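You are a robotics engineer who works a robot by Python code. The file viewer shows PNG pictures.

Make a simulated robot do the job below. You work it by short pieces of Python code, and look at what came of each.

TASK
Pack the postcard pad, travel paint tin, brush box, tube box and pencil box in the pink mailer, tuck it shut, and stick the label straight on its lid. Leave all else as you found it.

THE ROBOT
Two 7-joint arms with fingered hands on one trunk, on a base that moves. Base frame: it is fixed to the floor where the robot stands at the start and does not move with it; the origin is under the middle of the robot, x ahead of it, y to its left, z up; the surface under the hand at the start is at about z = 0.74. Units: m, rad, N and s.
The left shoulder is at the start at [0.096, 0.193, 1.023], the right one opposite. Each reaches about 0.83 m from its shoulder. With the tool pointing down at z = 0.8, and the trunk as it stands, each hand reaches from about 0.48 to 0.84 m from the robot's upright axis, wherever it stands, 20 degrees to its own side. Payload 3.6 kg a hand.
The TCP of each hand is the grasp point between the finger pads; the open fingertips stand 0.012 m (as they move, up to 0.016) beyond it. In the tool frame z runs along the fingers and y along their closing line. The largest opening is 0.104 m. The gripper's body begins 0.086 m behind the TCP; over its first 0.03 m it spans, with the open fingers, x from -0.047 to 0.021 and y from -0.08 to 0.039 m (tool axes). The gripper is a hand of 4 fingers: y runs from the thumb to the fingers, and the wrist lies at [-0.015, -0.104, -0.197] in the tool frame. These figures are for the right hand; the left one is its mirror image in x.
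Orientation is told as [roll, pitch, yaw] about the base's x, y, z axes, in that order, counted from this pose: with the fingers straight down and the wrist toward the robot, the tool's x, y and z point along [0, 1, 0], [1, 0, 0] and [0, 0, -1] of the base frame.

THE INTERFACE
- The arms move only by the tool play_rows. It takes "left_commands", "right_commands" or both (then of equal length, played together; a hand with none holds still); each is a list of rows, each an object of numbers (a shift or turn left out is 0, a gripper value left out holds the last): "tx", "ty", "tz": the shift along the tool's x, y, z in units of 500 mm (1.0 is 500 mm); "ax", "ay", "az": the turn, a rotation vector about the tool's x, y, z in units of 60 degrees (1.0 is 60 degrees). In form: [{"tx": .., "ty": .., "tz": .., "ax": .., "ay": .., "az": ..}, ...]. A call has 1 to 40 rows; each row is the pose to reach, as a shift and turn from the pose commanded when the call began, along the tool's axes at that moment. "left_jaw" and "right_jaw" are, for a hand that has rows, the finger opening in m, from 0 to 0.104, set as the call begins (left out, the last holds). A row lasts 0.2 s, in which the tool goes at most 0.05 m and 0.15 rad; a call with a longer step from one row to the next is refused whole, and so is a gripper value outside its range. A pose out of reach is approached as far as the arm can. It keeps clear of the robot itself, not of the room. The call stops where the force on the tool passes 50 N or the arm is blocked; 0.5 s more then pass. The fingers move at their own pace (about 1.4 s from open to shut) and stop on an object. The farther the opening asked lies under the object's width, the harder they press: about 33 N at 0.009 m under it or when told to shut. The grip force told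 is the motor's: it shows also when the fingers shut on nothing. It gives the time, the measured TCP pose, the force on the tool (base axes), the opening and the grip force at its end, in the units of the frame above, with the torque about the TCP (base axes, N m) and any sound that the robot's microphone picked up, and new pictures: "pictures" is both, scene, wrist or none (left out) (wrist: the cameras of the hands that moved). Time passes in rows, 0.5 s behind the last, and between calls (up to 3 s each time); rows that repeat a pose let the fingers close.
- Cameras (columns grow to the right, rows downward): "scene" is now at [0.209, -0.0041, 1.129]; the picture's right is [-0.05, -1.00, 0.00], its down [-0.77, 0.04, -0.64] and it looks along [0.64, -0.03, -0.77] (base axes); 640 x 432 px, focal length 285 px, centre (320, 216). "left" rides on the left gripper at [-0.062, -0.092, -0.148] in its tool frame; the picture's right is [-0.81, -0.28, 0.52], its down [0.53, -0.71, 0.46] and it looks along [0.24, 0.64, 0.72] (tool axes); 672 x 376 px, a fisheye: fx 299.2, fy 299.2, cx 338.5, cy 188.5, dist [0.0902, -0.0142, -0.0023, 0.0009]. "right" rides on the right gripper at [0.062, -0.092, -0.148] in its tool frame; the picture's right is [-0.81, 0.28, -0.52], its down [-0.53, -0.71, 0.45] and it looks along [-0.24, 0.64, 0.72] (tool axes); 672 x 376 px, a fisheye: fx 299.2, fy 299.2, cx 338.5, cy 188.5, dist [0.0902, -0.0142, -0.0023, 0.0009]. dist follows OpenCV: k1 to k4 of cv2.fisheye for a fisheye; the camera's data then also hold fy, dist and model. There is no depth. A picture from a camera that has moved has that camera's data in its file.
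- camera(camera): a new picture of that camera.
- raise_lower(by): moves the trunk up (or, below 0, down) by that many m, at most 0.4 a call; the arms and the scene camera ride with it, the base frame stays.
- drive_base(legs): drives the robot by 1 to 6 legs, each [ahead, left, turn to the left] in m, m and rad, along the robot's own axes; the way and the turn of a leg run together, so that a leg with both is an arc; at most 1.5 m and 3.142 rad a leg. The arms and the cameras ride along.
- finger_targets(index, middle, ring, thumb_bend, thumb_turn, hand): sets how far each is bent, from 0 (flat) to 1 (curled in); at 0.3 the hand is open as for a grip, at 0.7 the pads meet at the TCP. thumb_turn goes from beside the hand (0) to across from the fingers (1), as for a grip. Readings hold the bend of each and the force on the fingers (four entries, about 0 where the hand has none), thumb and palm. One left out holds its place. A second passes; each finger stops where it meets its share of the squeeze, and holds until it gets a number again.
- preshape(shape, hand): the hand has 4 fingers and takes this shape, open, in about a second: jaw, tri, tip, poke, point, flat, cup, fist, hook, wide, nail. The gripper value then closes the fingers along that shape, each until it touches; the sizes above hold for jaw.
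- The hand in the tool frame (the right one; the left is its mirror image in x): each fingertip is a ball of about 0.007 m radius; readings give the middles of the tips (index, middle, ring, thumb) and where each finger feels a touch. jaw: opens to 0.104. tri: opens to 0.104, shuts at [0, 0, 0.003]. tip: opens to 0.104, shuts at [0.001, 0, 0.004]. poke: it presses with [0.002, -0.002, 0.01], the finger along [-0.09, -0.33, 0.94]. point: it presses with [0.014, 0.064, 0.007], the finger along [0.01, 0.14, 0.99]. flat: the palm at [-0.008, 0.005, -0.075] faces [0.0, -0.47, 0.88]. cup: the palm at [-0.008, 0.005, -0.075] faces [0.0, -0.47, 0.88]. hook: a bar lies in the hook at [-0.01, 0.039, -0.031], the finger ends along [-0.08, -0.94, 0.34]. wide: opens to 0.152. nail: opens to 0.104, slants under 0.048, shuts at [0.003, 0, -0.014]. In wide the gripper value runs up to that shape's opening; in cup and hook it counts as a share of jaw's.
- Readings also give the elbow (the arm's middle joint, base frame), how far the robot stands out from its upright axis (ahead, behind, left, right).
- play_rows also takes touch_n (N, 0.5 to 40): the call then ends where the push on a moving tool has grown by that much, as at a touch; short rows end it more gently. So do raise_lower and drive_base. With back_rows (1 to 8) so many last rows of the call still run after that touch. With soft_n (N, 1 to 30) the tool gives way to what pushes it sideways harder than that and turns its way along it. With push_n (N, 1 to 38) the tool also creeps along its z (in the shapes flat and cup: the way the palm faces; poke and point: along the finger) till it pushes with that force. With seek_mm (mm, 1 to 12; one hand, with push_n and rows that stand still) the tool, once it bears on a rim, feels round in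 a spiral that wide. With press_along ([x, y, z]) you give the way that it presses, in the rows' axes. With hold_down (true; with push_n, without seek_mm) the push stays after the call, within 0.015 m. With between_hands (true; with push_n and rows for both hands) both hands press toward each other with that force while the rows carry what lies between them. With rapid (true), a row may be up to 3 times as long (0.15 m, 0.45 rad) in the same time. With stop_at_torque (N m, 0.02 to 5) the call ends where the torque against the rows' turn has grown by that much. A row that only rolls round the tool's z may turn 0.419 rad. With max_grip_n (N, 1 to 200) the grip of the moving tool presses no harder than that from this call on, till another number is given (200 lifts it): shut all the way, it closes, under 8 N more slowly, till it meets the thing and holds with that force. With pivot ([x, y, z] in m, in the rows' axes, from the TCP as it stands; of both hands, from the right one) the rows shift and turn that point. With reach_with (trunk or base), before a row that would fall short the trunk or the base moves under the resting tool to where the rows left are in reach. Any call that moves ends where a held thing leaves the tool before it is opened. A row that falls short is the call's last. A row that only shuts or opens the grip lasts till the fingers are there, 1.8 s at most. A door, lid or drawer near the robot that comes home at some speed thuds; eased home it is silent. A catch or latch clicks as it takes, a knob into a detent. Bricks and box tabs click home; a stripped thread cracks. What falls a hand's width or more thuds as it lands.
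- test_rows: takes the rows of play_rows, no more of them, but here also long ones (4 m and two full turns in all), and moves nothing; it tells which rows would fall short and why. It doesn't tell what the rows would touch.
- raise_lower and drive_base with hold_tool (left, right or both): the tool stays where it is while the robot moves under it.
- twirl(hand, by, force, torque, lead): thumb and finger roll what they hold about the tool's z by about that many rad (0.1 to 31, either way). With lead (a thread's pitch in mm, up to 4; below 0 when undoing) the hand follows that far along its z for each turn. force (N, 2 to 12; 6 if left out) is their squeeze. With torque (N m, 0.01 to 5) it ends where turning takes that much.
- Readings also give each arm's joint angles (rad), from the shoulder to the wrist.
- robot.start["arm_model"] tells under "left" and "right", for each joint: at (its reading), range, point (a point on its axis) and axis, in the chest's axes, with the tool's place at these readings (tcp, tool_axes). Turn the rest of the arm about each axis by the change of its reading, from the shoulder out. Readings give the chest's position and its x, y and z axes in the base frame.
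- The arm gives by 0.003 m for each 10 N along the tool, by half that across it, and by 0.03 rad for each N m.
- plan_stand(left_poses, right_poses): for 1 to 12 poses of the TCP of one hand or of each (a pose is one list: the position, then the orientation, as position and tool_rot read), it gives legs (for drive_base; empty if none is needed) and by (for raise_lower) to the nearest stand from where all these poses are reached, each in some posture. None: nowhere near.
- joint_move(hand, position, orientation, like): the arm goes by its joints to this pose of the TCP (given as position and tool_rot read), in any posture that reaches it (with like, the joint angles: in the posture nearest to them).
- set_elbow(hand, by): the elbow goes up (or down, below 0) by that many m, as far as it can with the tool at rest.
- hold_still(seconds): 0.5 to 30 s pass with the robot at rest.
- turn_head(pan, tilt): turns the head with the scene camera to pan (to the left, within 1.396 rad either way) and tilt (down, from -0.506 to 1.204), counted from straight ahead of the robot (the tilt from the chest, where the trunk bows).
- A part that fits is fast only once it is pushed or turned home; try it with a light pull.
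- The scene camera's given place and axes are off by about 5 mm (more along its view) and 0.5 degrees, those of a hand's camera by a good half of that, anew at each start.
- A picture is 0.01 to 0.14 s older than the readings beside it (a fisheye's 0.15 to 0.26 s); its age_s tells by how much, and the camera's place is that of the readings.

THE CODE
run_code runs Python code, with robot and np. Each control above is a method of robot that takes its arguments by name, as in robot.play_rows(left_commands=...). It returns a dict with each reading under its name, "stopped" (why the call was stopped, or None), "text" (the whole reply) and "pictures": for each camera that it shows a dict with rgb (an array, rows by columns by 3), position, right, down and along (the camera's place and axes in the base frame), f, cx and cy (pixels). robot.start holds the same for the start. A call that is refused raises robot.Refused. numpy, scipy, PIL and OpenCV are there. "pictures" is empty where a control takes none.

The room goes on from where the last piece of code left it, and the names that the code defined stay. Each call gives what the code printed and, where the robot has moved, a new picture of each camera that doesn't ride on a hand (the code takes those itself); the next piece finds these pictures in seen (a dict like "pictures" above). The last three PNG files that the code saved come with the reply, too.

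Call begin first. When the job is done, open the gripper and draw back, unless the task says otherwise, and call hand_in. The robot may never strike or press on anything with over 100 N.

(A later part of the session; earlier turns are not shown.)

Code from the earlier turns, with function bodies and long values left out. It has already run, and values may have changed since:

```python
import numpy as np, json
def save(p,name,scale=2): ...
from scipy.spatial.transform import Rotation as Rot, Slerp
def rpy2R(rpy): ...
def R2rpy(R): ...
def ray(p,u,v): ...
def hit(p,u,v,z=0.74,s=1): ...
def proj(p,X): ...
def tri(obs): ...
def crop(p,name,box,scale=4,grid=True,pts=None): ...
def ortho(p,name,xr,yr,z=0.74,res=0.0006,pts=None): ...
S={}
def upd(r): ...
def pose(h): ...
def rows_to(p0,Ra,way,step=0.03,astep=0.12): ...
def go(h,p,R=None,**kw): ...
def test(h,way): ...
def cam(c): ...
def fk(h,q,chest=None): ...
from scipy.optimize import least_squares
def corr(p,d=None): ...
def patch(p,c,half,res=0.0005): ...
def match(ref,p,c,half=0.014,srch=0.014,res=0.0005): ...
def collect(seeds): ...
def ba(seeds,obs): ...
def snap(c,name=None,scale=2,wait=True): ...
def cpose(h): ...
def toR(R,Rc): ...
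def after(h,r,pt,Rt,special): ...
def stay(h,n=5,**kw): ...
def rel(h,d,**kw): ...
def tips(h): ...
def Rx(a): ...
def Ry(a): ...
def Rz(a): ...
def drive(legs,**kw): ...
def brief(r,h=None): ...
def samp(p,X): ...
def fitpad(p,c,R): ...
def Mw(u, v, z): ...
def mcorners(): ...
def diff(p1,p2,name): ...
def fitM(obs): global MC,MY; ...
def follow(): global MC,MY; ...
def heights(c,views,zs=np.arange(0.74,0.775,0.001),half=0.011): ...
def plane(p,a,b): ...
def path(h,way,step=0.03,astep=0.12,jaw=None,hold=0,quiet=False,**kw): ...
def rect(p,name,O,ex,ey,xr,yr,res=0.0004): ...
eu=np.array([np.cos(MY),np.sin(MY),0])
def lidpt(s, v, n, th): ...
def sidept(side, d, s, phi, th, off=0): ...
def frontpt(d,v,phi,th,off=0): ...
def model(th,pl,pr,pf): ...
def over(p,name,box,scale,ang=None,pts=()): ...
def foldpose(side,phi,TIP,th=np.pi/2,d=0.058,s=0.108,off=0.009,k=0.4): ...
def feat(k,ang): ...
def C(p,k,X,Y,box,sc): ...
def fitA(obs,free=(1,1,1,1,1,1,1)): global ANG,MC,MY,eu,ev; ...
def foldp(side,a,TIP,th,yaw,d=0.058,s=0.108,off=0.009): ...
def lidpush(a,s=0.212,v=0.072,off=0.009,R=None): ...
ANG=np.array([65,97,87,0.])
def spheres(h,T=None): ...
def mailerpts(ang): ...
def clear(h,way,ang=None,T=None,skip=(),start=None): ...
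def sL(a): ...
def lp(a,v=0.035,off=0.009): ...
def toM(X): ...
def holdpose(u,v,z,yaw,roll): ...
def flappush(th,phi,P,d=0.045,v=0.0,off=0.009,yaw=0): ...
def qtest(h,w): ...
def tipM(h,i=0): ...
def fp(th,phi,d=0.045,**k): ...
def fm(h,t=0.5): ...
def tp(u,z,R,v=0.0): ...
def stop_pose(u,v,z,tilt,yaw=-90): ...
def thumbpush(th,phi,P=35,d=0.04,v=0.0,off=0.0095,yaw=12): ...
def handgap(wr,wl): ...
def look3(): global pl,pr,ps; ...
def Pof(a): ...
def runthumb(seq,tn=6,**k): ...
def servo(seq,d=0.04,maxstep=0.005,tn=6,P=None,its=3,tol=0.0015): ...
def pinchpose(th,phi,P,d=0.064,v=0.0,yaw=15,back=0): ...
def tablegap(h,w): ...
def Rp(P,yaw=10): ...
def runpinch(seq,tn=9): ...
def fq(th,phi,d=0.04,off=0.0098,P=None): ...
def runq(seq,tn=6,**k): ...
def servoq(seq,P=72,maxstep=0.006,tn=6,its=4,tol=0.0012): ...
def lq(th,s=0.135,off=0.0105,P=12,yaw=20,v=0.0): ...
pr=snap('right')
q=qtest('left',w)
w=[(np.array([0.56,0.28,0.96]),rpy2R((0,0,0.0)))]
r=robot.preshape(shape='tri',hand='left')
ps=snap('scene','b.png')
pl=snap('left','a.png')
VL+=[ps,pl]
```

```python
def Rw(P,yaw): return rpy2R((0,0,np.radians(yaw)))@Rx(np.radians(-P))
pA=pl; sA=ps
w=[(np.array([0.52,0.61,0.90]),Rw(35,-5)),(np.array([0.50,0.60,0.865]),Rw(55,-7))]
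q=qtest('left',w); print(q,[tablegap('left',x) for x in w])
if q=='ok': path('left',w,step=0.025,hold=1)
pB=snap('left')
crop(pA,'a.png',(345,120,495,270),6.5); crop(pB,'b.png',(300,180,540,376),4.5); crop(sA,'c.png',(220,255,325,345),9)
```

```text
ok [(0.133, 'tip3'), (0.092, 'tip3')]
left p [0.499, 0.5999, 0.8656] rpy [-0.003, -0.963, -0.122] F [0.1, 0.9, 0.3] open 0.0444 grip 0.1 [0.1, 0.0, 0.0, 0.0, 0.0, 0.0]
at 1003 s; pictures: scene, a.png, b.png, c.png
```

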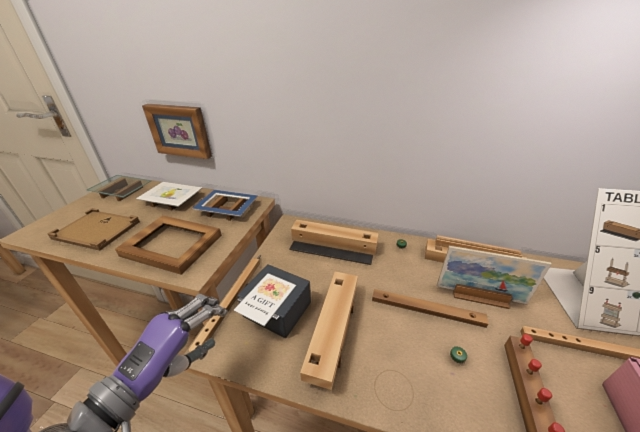

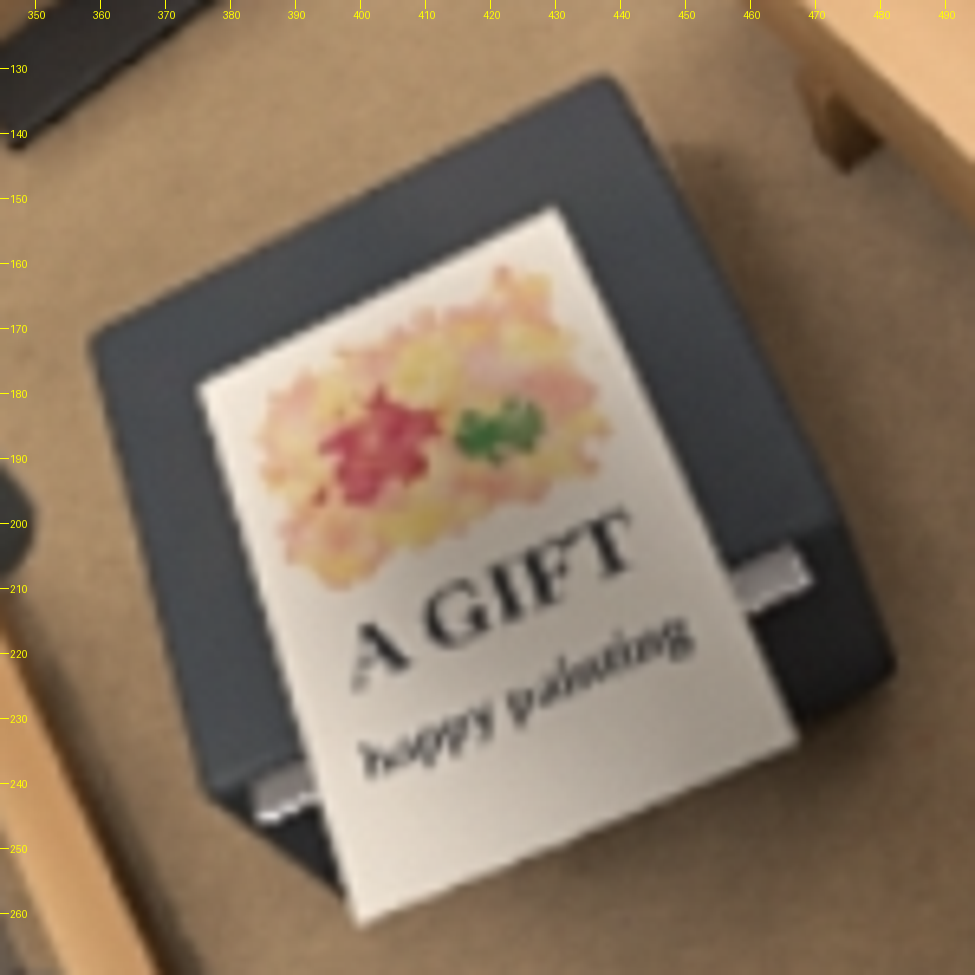

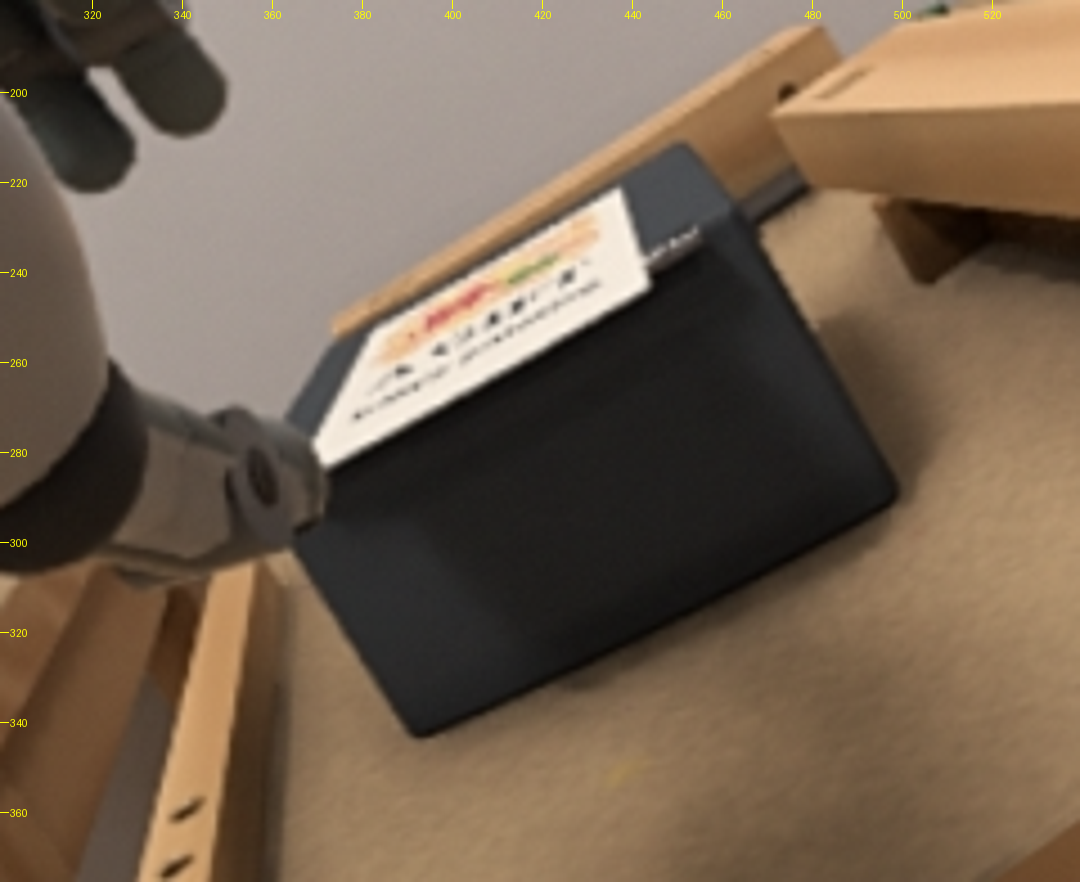

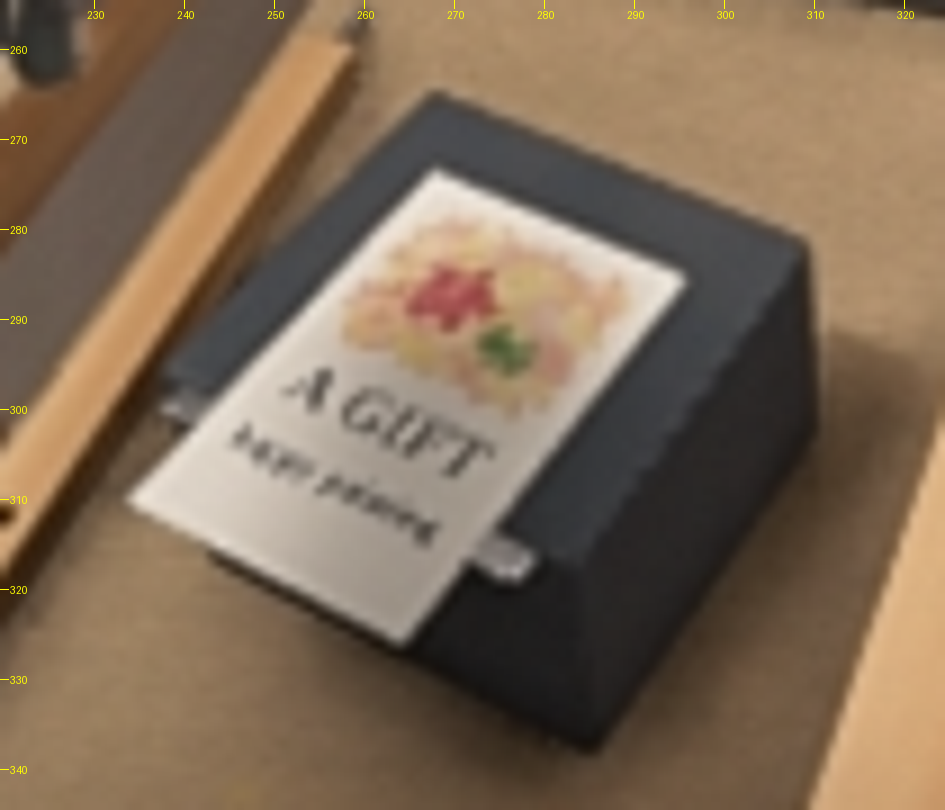

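```python
def O(p,X,Y,box,sc): return (p,box[0]+X/sc-0.5,box[1]+Y/sc-0.5)
bA,bB,bS=(345,120),(300,180),(220,255)
F={'FarL':[O(pA,197,385,bA,6.5),O(pB,376,324,bB,4.5),O(sA,435,166,bS,9)],
   'FarR':[O(pA,556,205,bA,6.5),O(pB,621,186,bB,4.5),O(sA,689,277,bS,9)],
   'NearR':[O(pA,801,742,bA,6.5),O(pB,653,287,bB,4.5),O(sA,402,647,bS,9)],
   'NearL':[O(pA,358,928,bA,6.5),O(sA,126,501,bS,9)],
   'barR':[O(pA,813,578,bA,6.5),O(pB,703,236,bB,4.5),O(sA,515,584,bS,9)],
   'barL':[O(pA,259,827,bA,6.5),O(sA,160,408,bS,9)],
   'blkFRb':[O(pA,896,670,bA,6.5),O(pB,901,494,bB,4.5),O(sA,594,755,bS,9)],
   'blkBRt':[O(pA,607,72,bA,6.5),O(pB,683,140,bB,4.5),O(sA,810,240,bS,9)]}
LP={}
for k,o in F.items():
    X,e=tri(o); LP[k]=X; print(k,X,e, 'hand only',tri(o[:2])[0] if len(o)==3 else '')
for a,b in (('FarL','FarR'),('NearL','NearR'),('NearR','FarR'),('NearL','FarL')):
    d=LP[b]-LP[a]; print(a,b,np.linalg.norm(d).round(4),np.degrees(np.arctan2(d[1],d[0])).round(1),d[2].round(4))
```

```text
FarL [0.6835 0.6035 0.8148] [0.0014, 0.0005, 0.001] hand only [0.682  0.6037 0.8154]
FarR [0.6743 0.5281 0.813 ] [0.0006, 0.0012, 0.0014] hand only [0.6731 0.5289 0.8139]
NearR [0.5598 0.5437 0.8123] [0.0004, 0.0014, 0.0017] hand only [0.5595 0.5444 0.8133]
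NearL [0.5709 0.6202 0.8106] [0.0005, 0.0005] hand only 
barR [0.5833 0.5285 0.8103] [0.0002, 0.0012, 0.0013] hand only [0.5833 0.529  0.811 ]
barL [0.5977 0.6297 0.8077] [0.0005, 0.0005] hand only 
blkFRb [0.591  0.5188 0.7396] [0.0, 0.0011, 0.0011] hand only [0.5907 0.5193 0.7405]
blkBRt [0.6967 0.5048 0.8112] [0.0008, 0.0009, 0.001] hand only [0.6951 0.5056 0.8121]
FarL FarR 0.076 -97.0 -0.0018
NearL NearR 0.0774 -98.3 0.0017
NearR FarR 0.1156 -7.7 0.0007
NearL FarL 0.1139 -8.5 0.0042
at 1003 s; pictures: none, as the robot has not moved
```

```python
LY=-7.7; ld=np.array([np.cos(np.radians(LY)),np.sin(np.radians(LY)),0]); LN=np.array([0.5652,0.582,0.813])
for P in (70,75,80,85): print(P,tablegap('left',(LN+0.009*ld,Rw(P,LY))))
stay('left',4,jaw=0.03)
PL=78; RL=Rw(PL,LY); G=LN+0.0125*ld-RL@np.array([0,0.001,0.0035])
w=[(G-0.055*ld+np.array([0,0,0.02]),Rw(70,LY)),(G-0.03*ld,RL)]
q=qtest('left',w+[(G,RL)]); print(q,[tablegap('left',x) for x in w+[(G,RL)]])
if q=='ok':
    path('left',w,step=0.012,hold=1)
    pC=snap('left'); ps=snap('scene')
    crop(pC,'a.png',(260,140,500,340),4.5,pts=[LP[k] for k in ('NearL','NearR','barR','barL','FarR','FarL')]+[LN]); crop(ps,'c.png',(190,255,325,365),7,pts=[LN,pose('left')[0]])
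```

```text
70 (0.037, 'tip3')
75 (0.035, 'thumb')
80 (0.026, 'flange')
85 (0.015, 'flange')
left p [0.4995, 0.6, 0.8653] rpy [-0.003, -0.961, -0.121] F [0.5, -0.4, -0.2] open 0.0297 grip 0.0 [0.0, 0.1, 0.0, 0.1, 0.0, 0.0]
ok [(0.062, 'thumb'), (0.035, 'thumb'), (0.031, 'flange')]
left p [0.5451, 0.5844, 0.8142] rpy [0.0, -1.364, -0.139] F [0.2, -0.7, 0.0] open 0.0309 grip 0.1 [0.0, 0.1, 0.1, 0.0, 0.0, 0.0]
at 1007 s; pictures: scene, a.png, c.png
```

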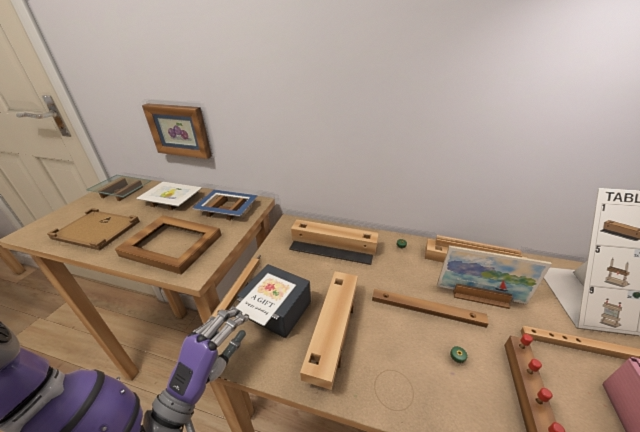

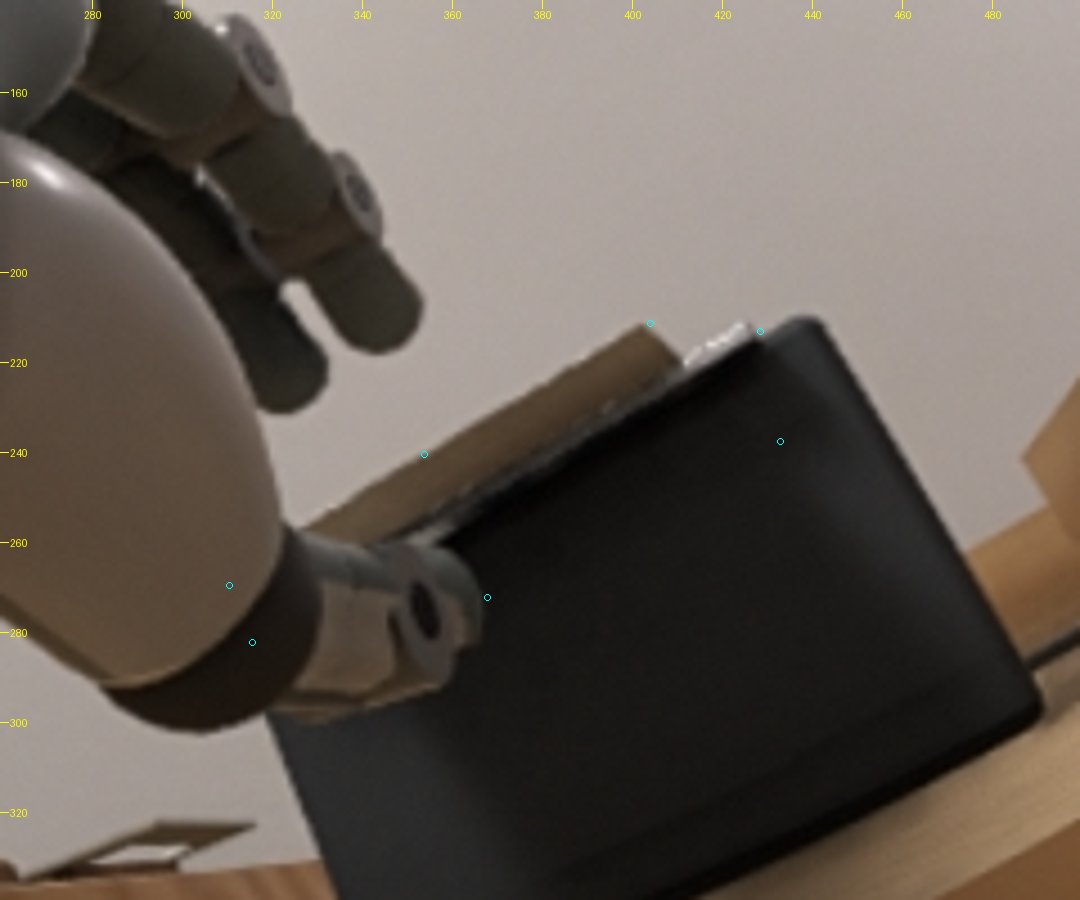

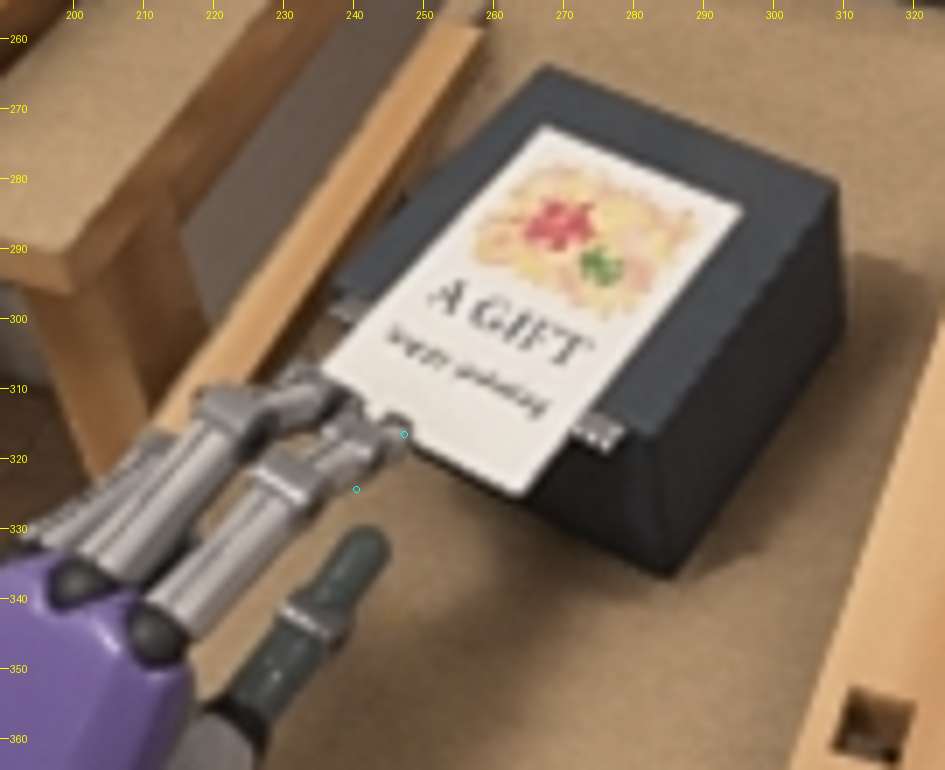

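```python
r=path('left',[(G,RL)],step=0.006,hold=2,touch_n=3)
print('err',(pose('left')[0]-G).round(4))
pC=snap('left'); crop(pC,'b.png',(260,140,500,340),4.5,pts=[LP[k] for k in ('NearL','NearR','barR')]+[LN])
if not r['stopped']:
    r=stay('left',9,jaw=0.0,max_grip_n=10)
    print(S['left_fingertips'],S['left_touch'],S['left_mean force'])
    pC=snap('left'); ps=snap('scene')
    crop(pC,'a.png',(260,140,500,340),4.5,pts=[LP[k] for k in ('NearL','NearR','barR')]+[LN]); crop(ps,'c.png',(190,255,325,365),7)
```

```text
left p [0.5738, 0.5822, 0.8122] rpy [0.003, -1.363, -0.14] F [-0.2, -0.6, 1.0] open 0.0309 grip 0.1 [0.0, 0.0, 0.0, 0.0, 0.1, 0.1]
err [-0.0002  0.0014 -0.0005]
left p [0.5732, 0.5812, 0.8129] rpy [0.001, -1.364, -0.136] F [0.6, -1.1, 1.8] open 0.0039 grip 9.7 [5.2, 2.8, 0.1, 0.1, 5.5, 0.0]
[[-0.0076, 0.0086, 0.0035], [0.0086, 0.0087, 0.0032], [0.0254, -0.0055, -0.065], [-0.0004, -0.0026, 0.0011]] [[-0.0086, 0.0036, 0.0043], [0.0093, 0.0037, 0.004], None, [-0.0003, 0.0024, 0.0002]] [0.06, 0.09, 1.54]
at 1014 s; pictures: scene, b.png, a.png, c.png
```

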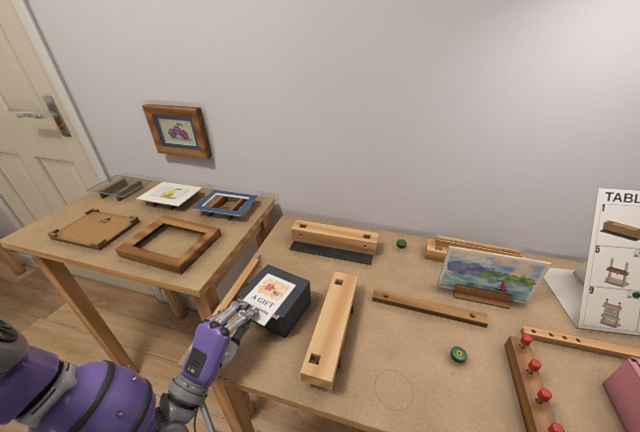

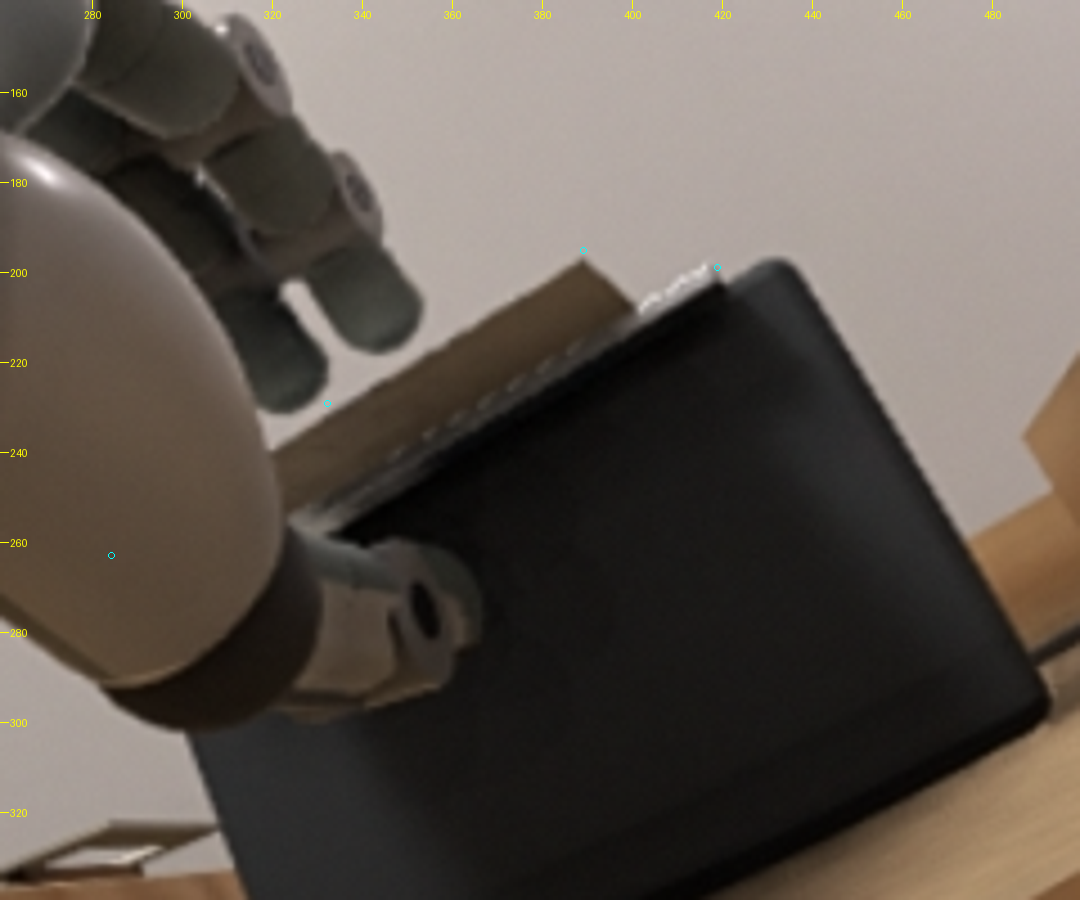

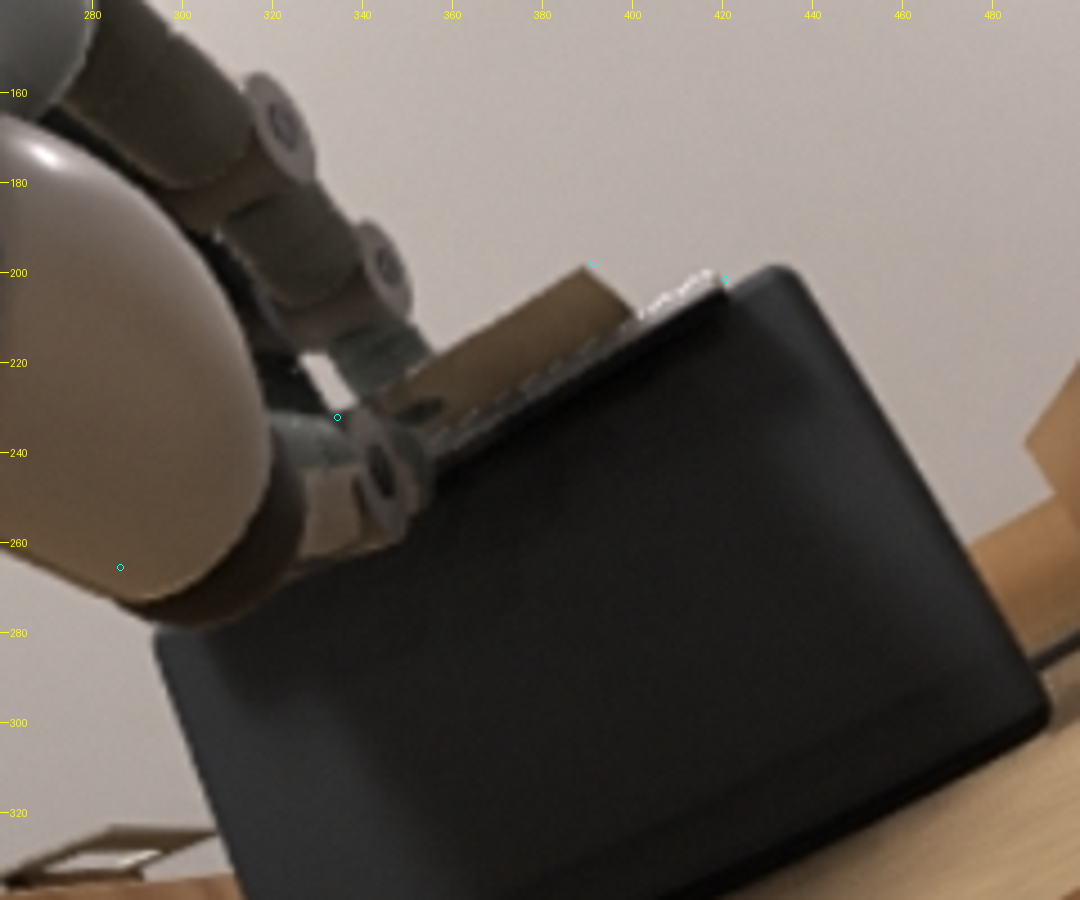

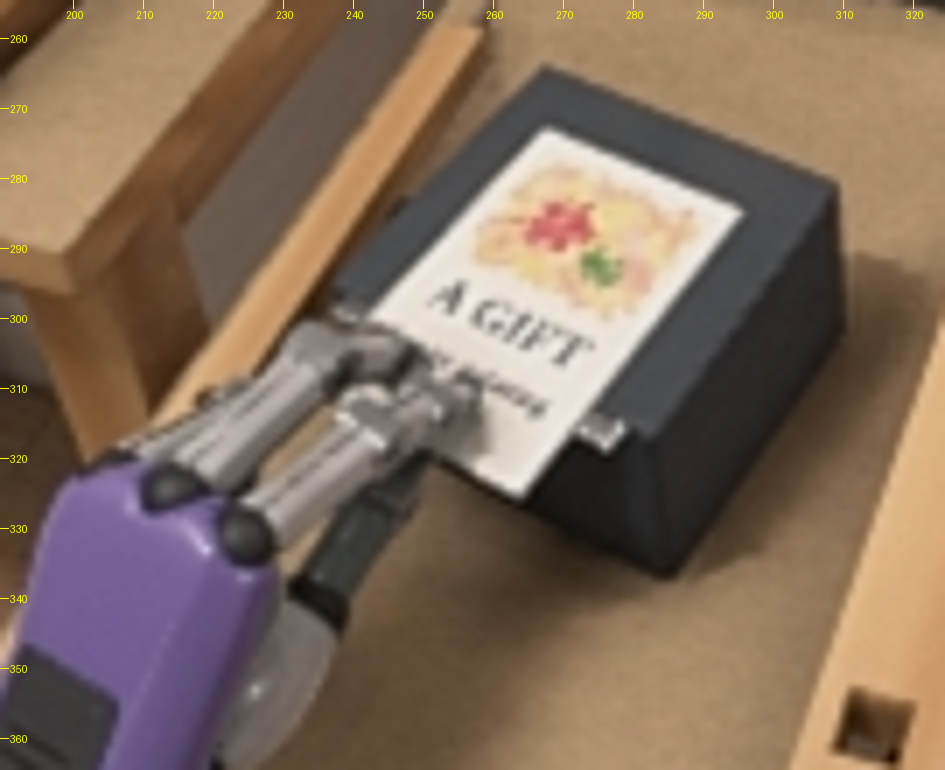

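```python
def fb(h,t=0.5):
    r=robot.hold_still(seconds=t); upd(r); return np.round(r[h+'_mean force'],1)
p0,R0_=cpose('left')
for dz in (0.002,0.004,0.007,0.011):
    r=path('left',[(p0+np.array([0,0,dz]),R0_)],step=0.0015,hold=1,touch_n=5,quiet=True)
    print(dz,fb('left'),S['left_position'],S['left_finger forces'],S['left_fingertips'][3],[l for l in r['text'].split('\n') if 'sound' in l])
    if r['stopped']: break
pC=snap('left'); ps=snap('scene')
crop(pC,'a.png',(260,140,500,340),4.5); crop(ps,'c.png',(190,255,325,365),7)
```

```text
0.002 [-0.2 -0.2 -0. ] [0.575, 0.5812, 0.8135] [4.4, 2.3, 0.1, 0.0, 6.4, 0.0] [-0.0004, -0.0026, 0.0011] []
0.004 [-0.  -0.2  0.1] [0.5734, 0.582, 0.8153] [4.2, 2.8, 0.1, 0.0, 6.9, 0.0] [0.0, -0.0043, 0.0018] []
0.007 [0.  0.  0.4] [0.5732, 0.5815, 0.819] [4.4, 3.1, 0.0, 0.0, 7.3, 0.0] [0.0006, -0.0029, 0.002] []
0.011 [-0.2  0.2  0.3] [0.5735, 0.5806, 0.8247] [4.6, 3.3, 0.0, 0.0, 7.7, 0.0] [0.0006, -0.0029, 0.002] []
at 1020 s; pictures: scene, a.png, c.png
```

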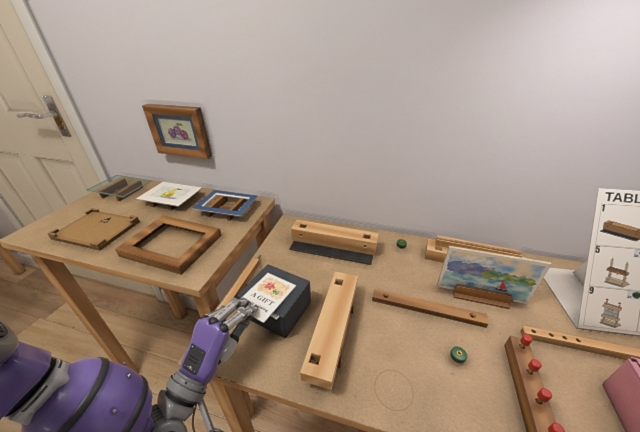

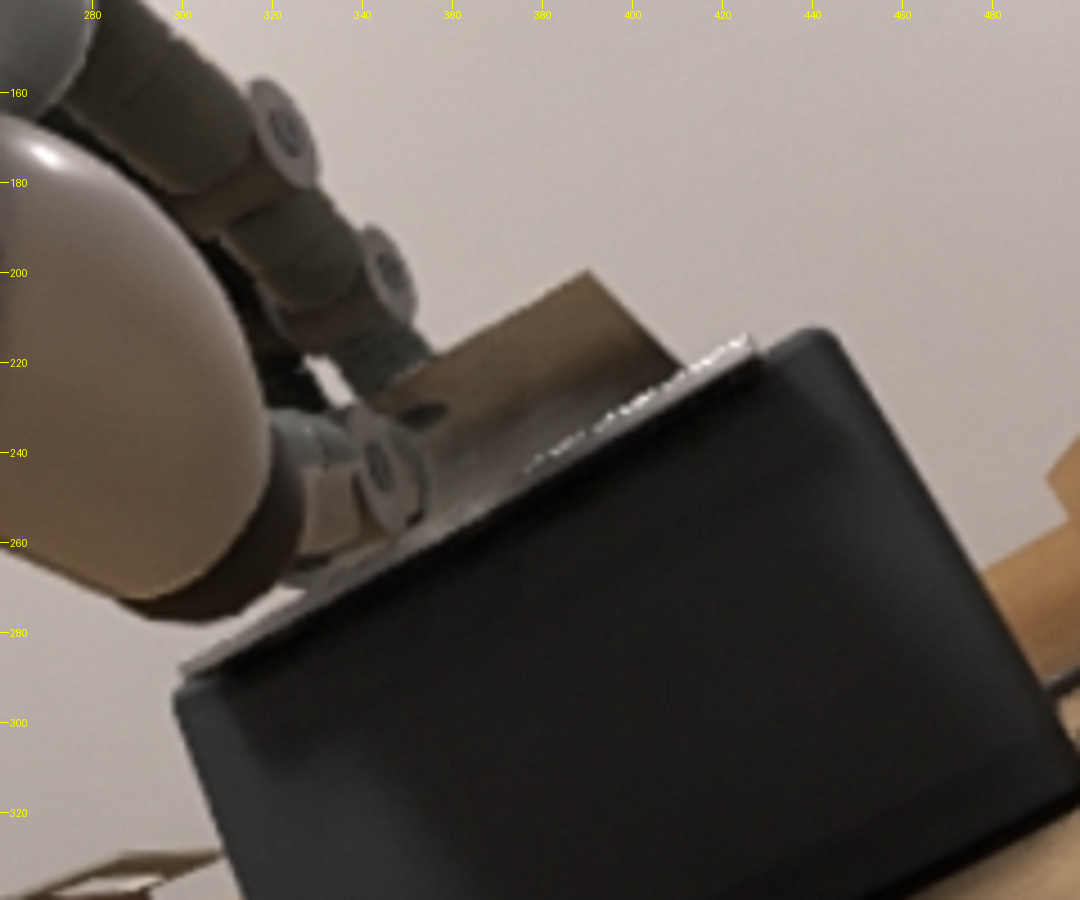

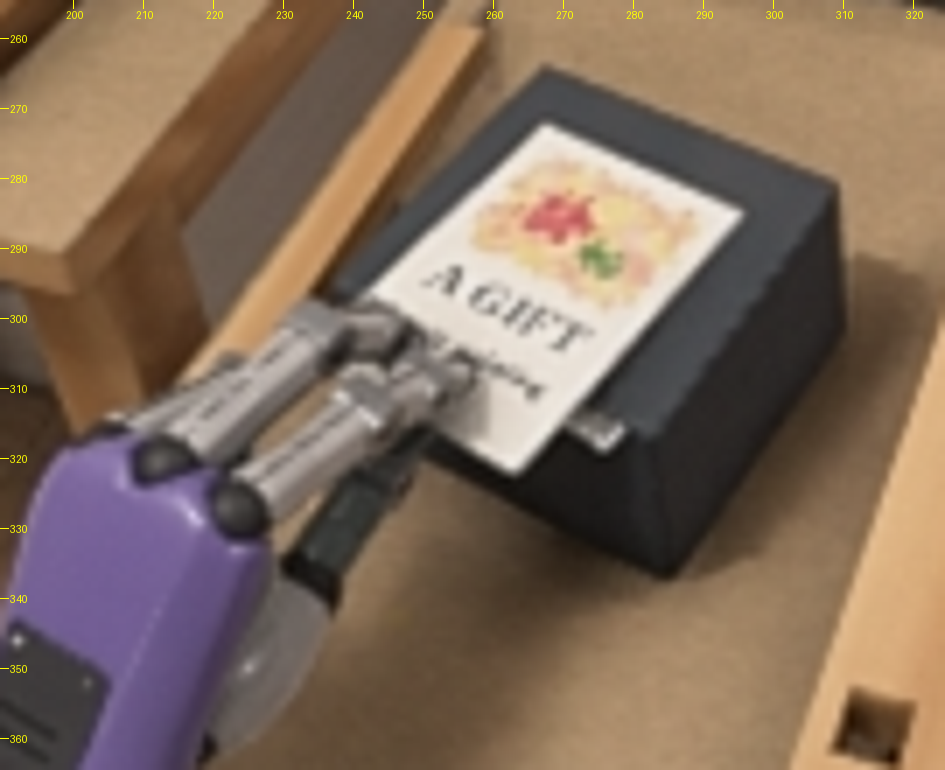

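```python
for i,dz in enumerate((0.02,0.032,0.05)):
    r=path('left',[(p0+np.array([0,0,dz])+ld*min(dz,0.03)**2/0.2,R0_)],step=0.003,hold=1,touch_n=4,quiet=True)
    print(dz,fb('left'),S['left_position'],S['left_finger forces'],S['left_fingertips'][3],[l for l in r['text'].split('\n') if 'sound' in l])
    if i==1: ps=snap('scene'); crop(ps,'b.png',(190,245,325,355),7)
    if r['stopped']: break
pC=snap('left'); ps=snap('scene')
crop(pC,'a.png',(260,140,500,340),4.5); crop(ps,'c.png',(190,245,325,355),7)
```

```text
0.02 [0.  0.1 0.1] [0.5778, 0.5803, 0.8332] [4.4, 3.2, 0.0, 0.1, 7.5, 0.0] [-0.0002, -0.0031, 0.0008] []
0.032 [ 0.2 -0.1 -0.4] [0.579, 0.5807, 0.8436] [4.5, 3.4, 0.0, 0.1, 7.9, 0.0] [-0.0005, -0.003, 0.0007] []
0.05 [-0.2 -0.2 -0. ] [0.5783, 0.5809, 0.8634] [4.2, 3.4, 0.0, 0.0, 7.9, 0.1] [-0.0005, -0.003, 0.0007] []
at 1026 s; pictures: scene, b.png, a.png, c.png
```

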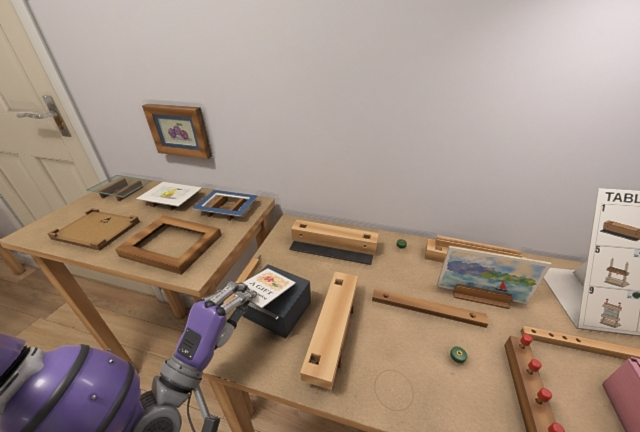

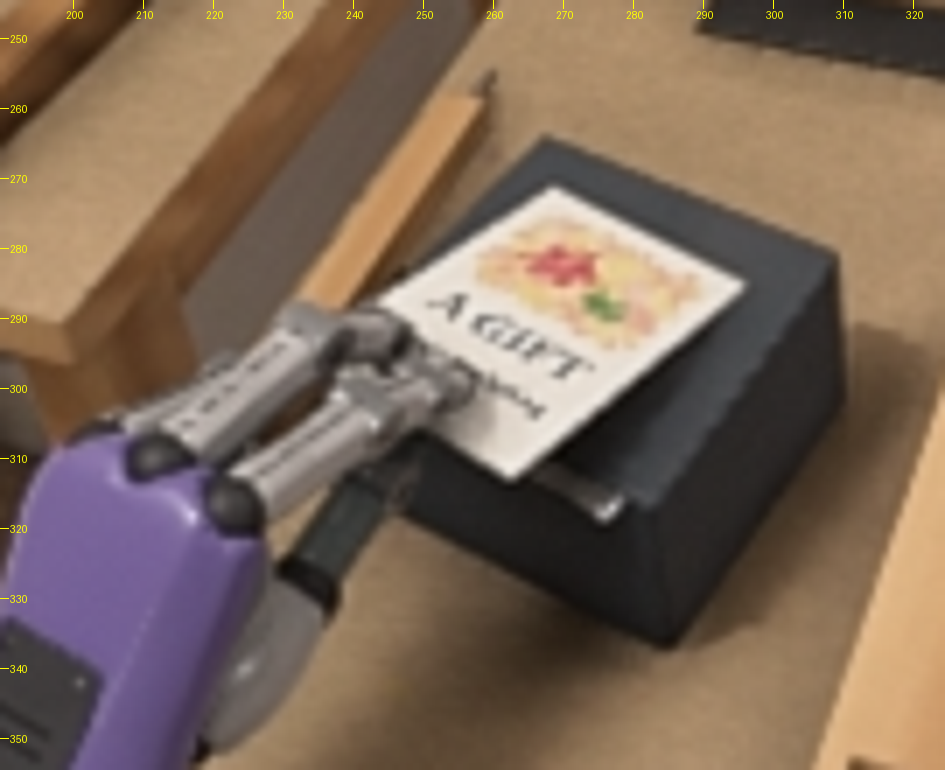

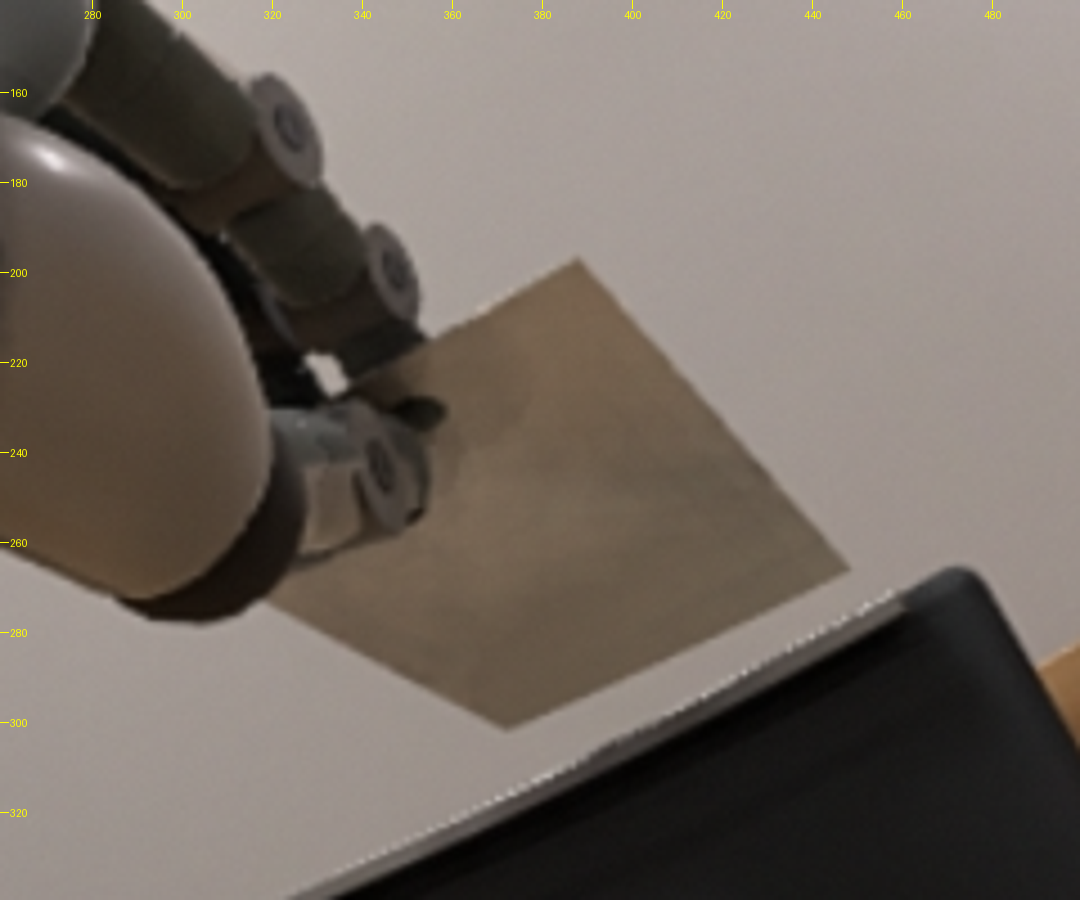

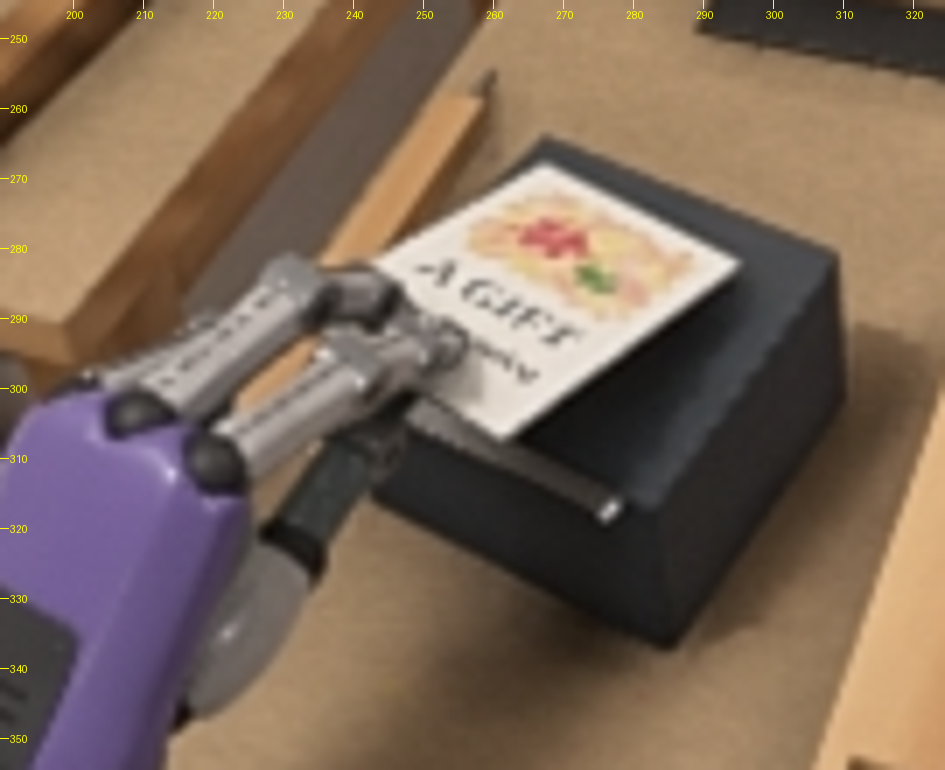

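```python
bC=(260,140); bS2=(190,245)
obsL=[(pC,'NR',)+O(pC,578,257,bC,4.5)[1:],(pC,'FR')+O(pC,852,569,bC,4.5)[1:],(pC,'FL')+O(pC,507,732,bC,4.5)[1:],
      (ps,'FL')+O(ps,546,162,bS2,7)[1:],(ps,'FR')+O(ps,742,263,bS2,7)[1:],(ps,'NR')+O(ps,503,440,bS2,7)[1:]]
LCn={'NL':(-0.057,0.038),'NR':(-0.057,-0.038),'FL':(0.057,0.038),'FR':(0.057,-0.038)}
def fitL(obs,x0):
    def pts(x): R=Rot.from_euler('xyz',x[3:]).as_matrix(); return {k:x[:3]+R@np.array([a,b,0]) for k,(a,b) in LCn.items()},R
    def res(x): P,_=pts(x); return np.concatenate([proj(p,P[k])-np.array([u,v]) for p,k,u,v in obs])
    o=least_squares(res,x0); P,R=pts(o.x); print('label c',o.x[:3].round(4),'rpy',np.degrees(o.x[3:]).round(1),'res',o.fun.round(1)); return o.x[:3],R,P
cL,RLb,PLb=fitL(obsL,np.r_[0.62,0.575,0.845,0,0.35,np.radians(LY)])
p,R=pose('left'); cT=R.T@(cL-p); RT=R.T@RLb; print('in tool',cT.round(4),RT.round(3))
rel('left',(-0.01,0,0.07),step=0.012)
for yaw in (4.7,):
  for P in (60,70):
    pp=Mw(-0.045,0,0.845); R=Rw(P,yaw); pr_=Mw(0.055,0,0.83); Rr=Rw(0,60)
    t=robot.plan_stand(left_poses=[list(pp)+list(R2rpy(R)),list(pp+np.array([0,0,0.07]))+list(R2rpy(R))],right_poses=[list(pr_)+list(R2rpy(Rr))]); print(P,t['text'][:300])
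```

```text
label c [0.622  0.5717 0.8481] rpy [ 3.3 18.9 -9.3] res [ 0.3  0.1  0.2 -0.1  0.1 -0.1 -0.3  0.2 -0.7 -0.2 -0.8 -0.6]
in tool [-0.0031 -0.0057  0.0467] [[-0.027  0.997 -0.066]
 [-0.123  0.062  0.99 ]
 [ 0.992  0.035  0.121]]
left p [0.5685, 0.5813, 0.9334] rpy [0.007, -1.362, -0.141] F [-0.5, 1.1, 0.2] open 0.0028 grip 10.0 [4.0, 3.5, 0.0, 0.0, 7.5, 0.1]
60 legs: [[0.0, -0.3, 0.0]]
by: -0.1
70 legs: [[0.075, -0.3, 0.0]]
by: -0.1
at 1028 s; pictures: scene
```

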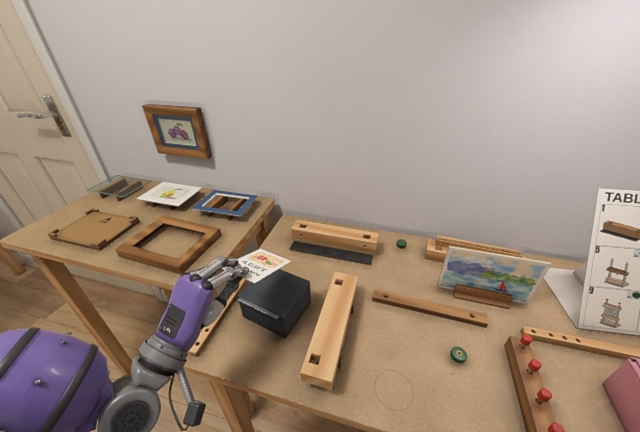

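```python
r=drive([[0.02,-0.342,0.003]])
r=robot.turn_head(pan=-0.25,tilt=0.72); upd(r)
print(S['chest position'],S['left_elbow'],S['right_elbow'],S['left_opening'],S['left_finger forces'])
for P in (55,60,65,70):
    w=[(np.array([0.58,0.05,0.93]),Rw(P,0)),(Mw(-0.045,0,0.92),Rw(P,5)),(Mw(-0.045,0,0.842),Rw(P,5)),(Mw(-0.085,0,0.842),Rw(P,5))]
    print(P,qtest('left',w))
ps=snap('scene'); over(ps,'c.png',(250,200,450,380),5,ANG)
```

```text
left p [0.5859, 0.2361, 0.9332] rpy [-0.012, -1.356, -0.123] F [-0.4, -0.4, 0.3] open 0.0019 grip 9.9 [3.9, 3.5, 0.0, 0.1, 7.4, 0.1]
right p [0.5987, -0.3702, 0.9512] rpy [0.001, -0.004, 0.095] F [0.2, -0.3, -0.7] open 0.0002 grip 0.0 [0.0, 0.0, 0.0, 0.0, 0.1, 0.0]
base [0.1243, -0.0447, -0.005] [0.519, 0.26, 0.559, 0.568]
[0.179, -0.0451, 1.1671] [0.2681, 0.4416, 1.0873] [0.2506, -0.5459, 1.1449] 0.0019 [3.9, 3.4, 0.0, 0.0, 7.4, 0.0]
55 ok
60 ok
65 ok
70 ok
at 1033 s; pictures: scene, c.png
```

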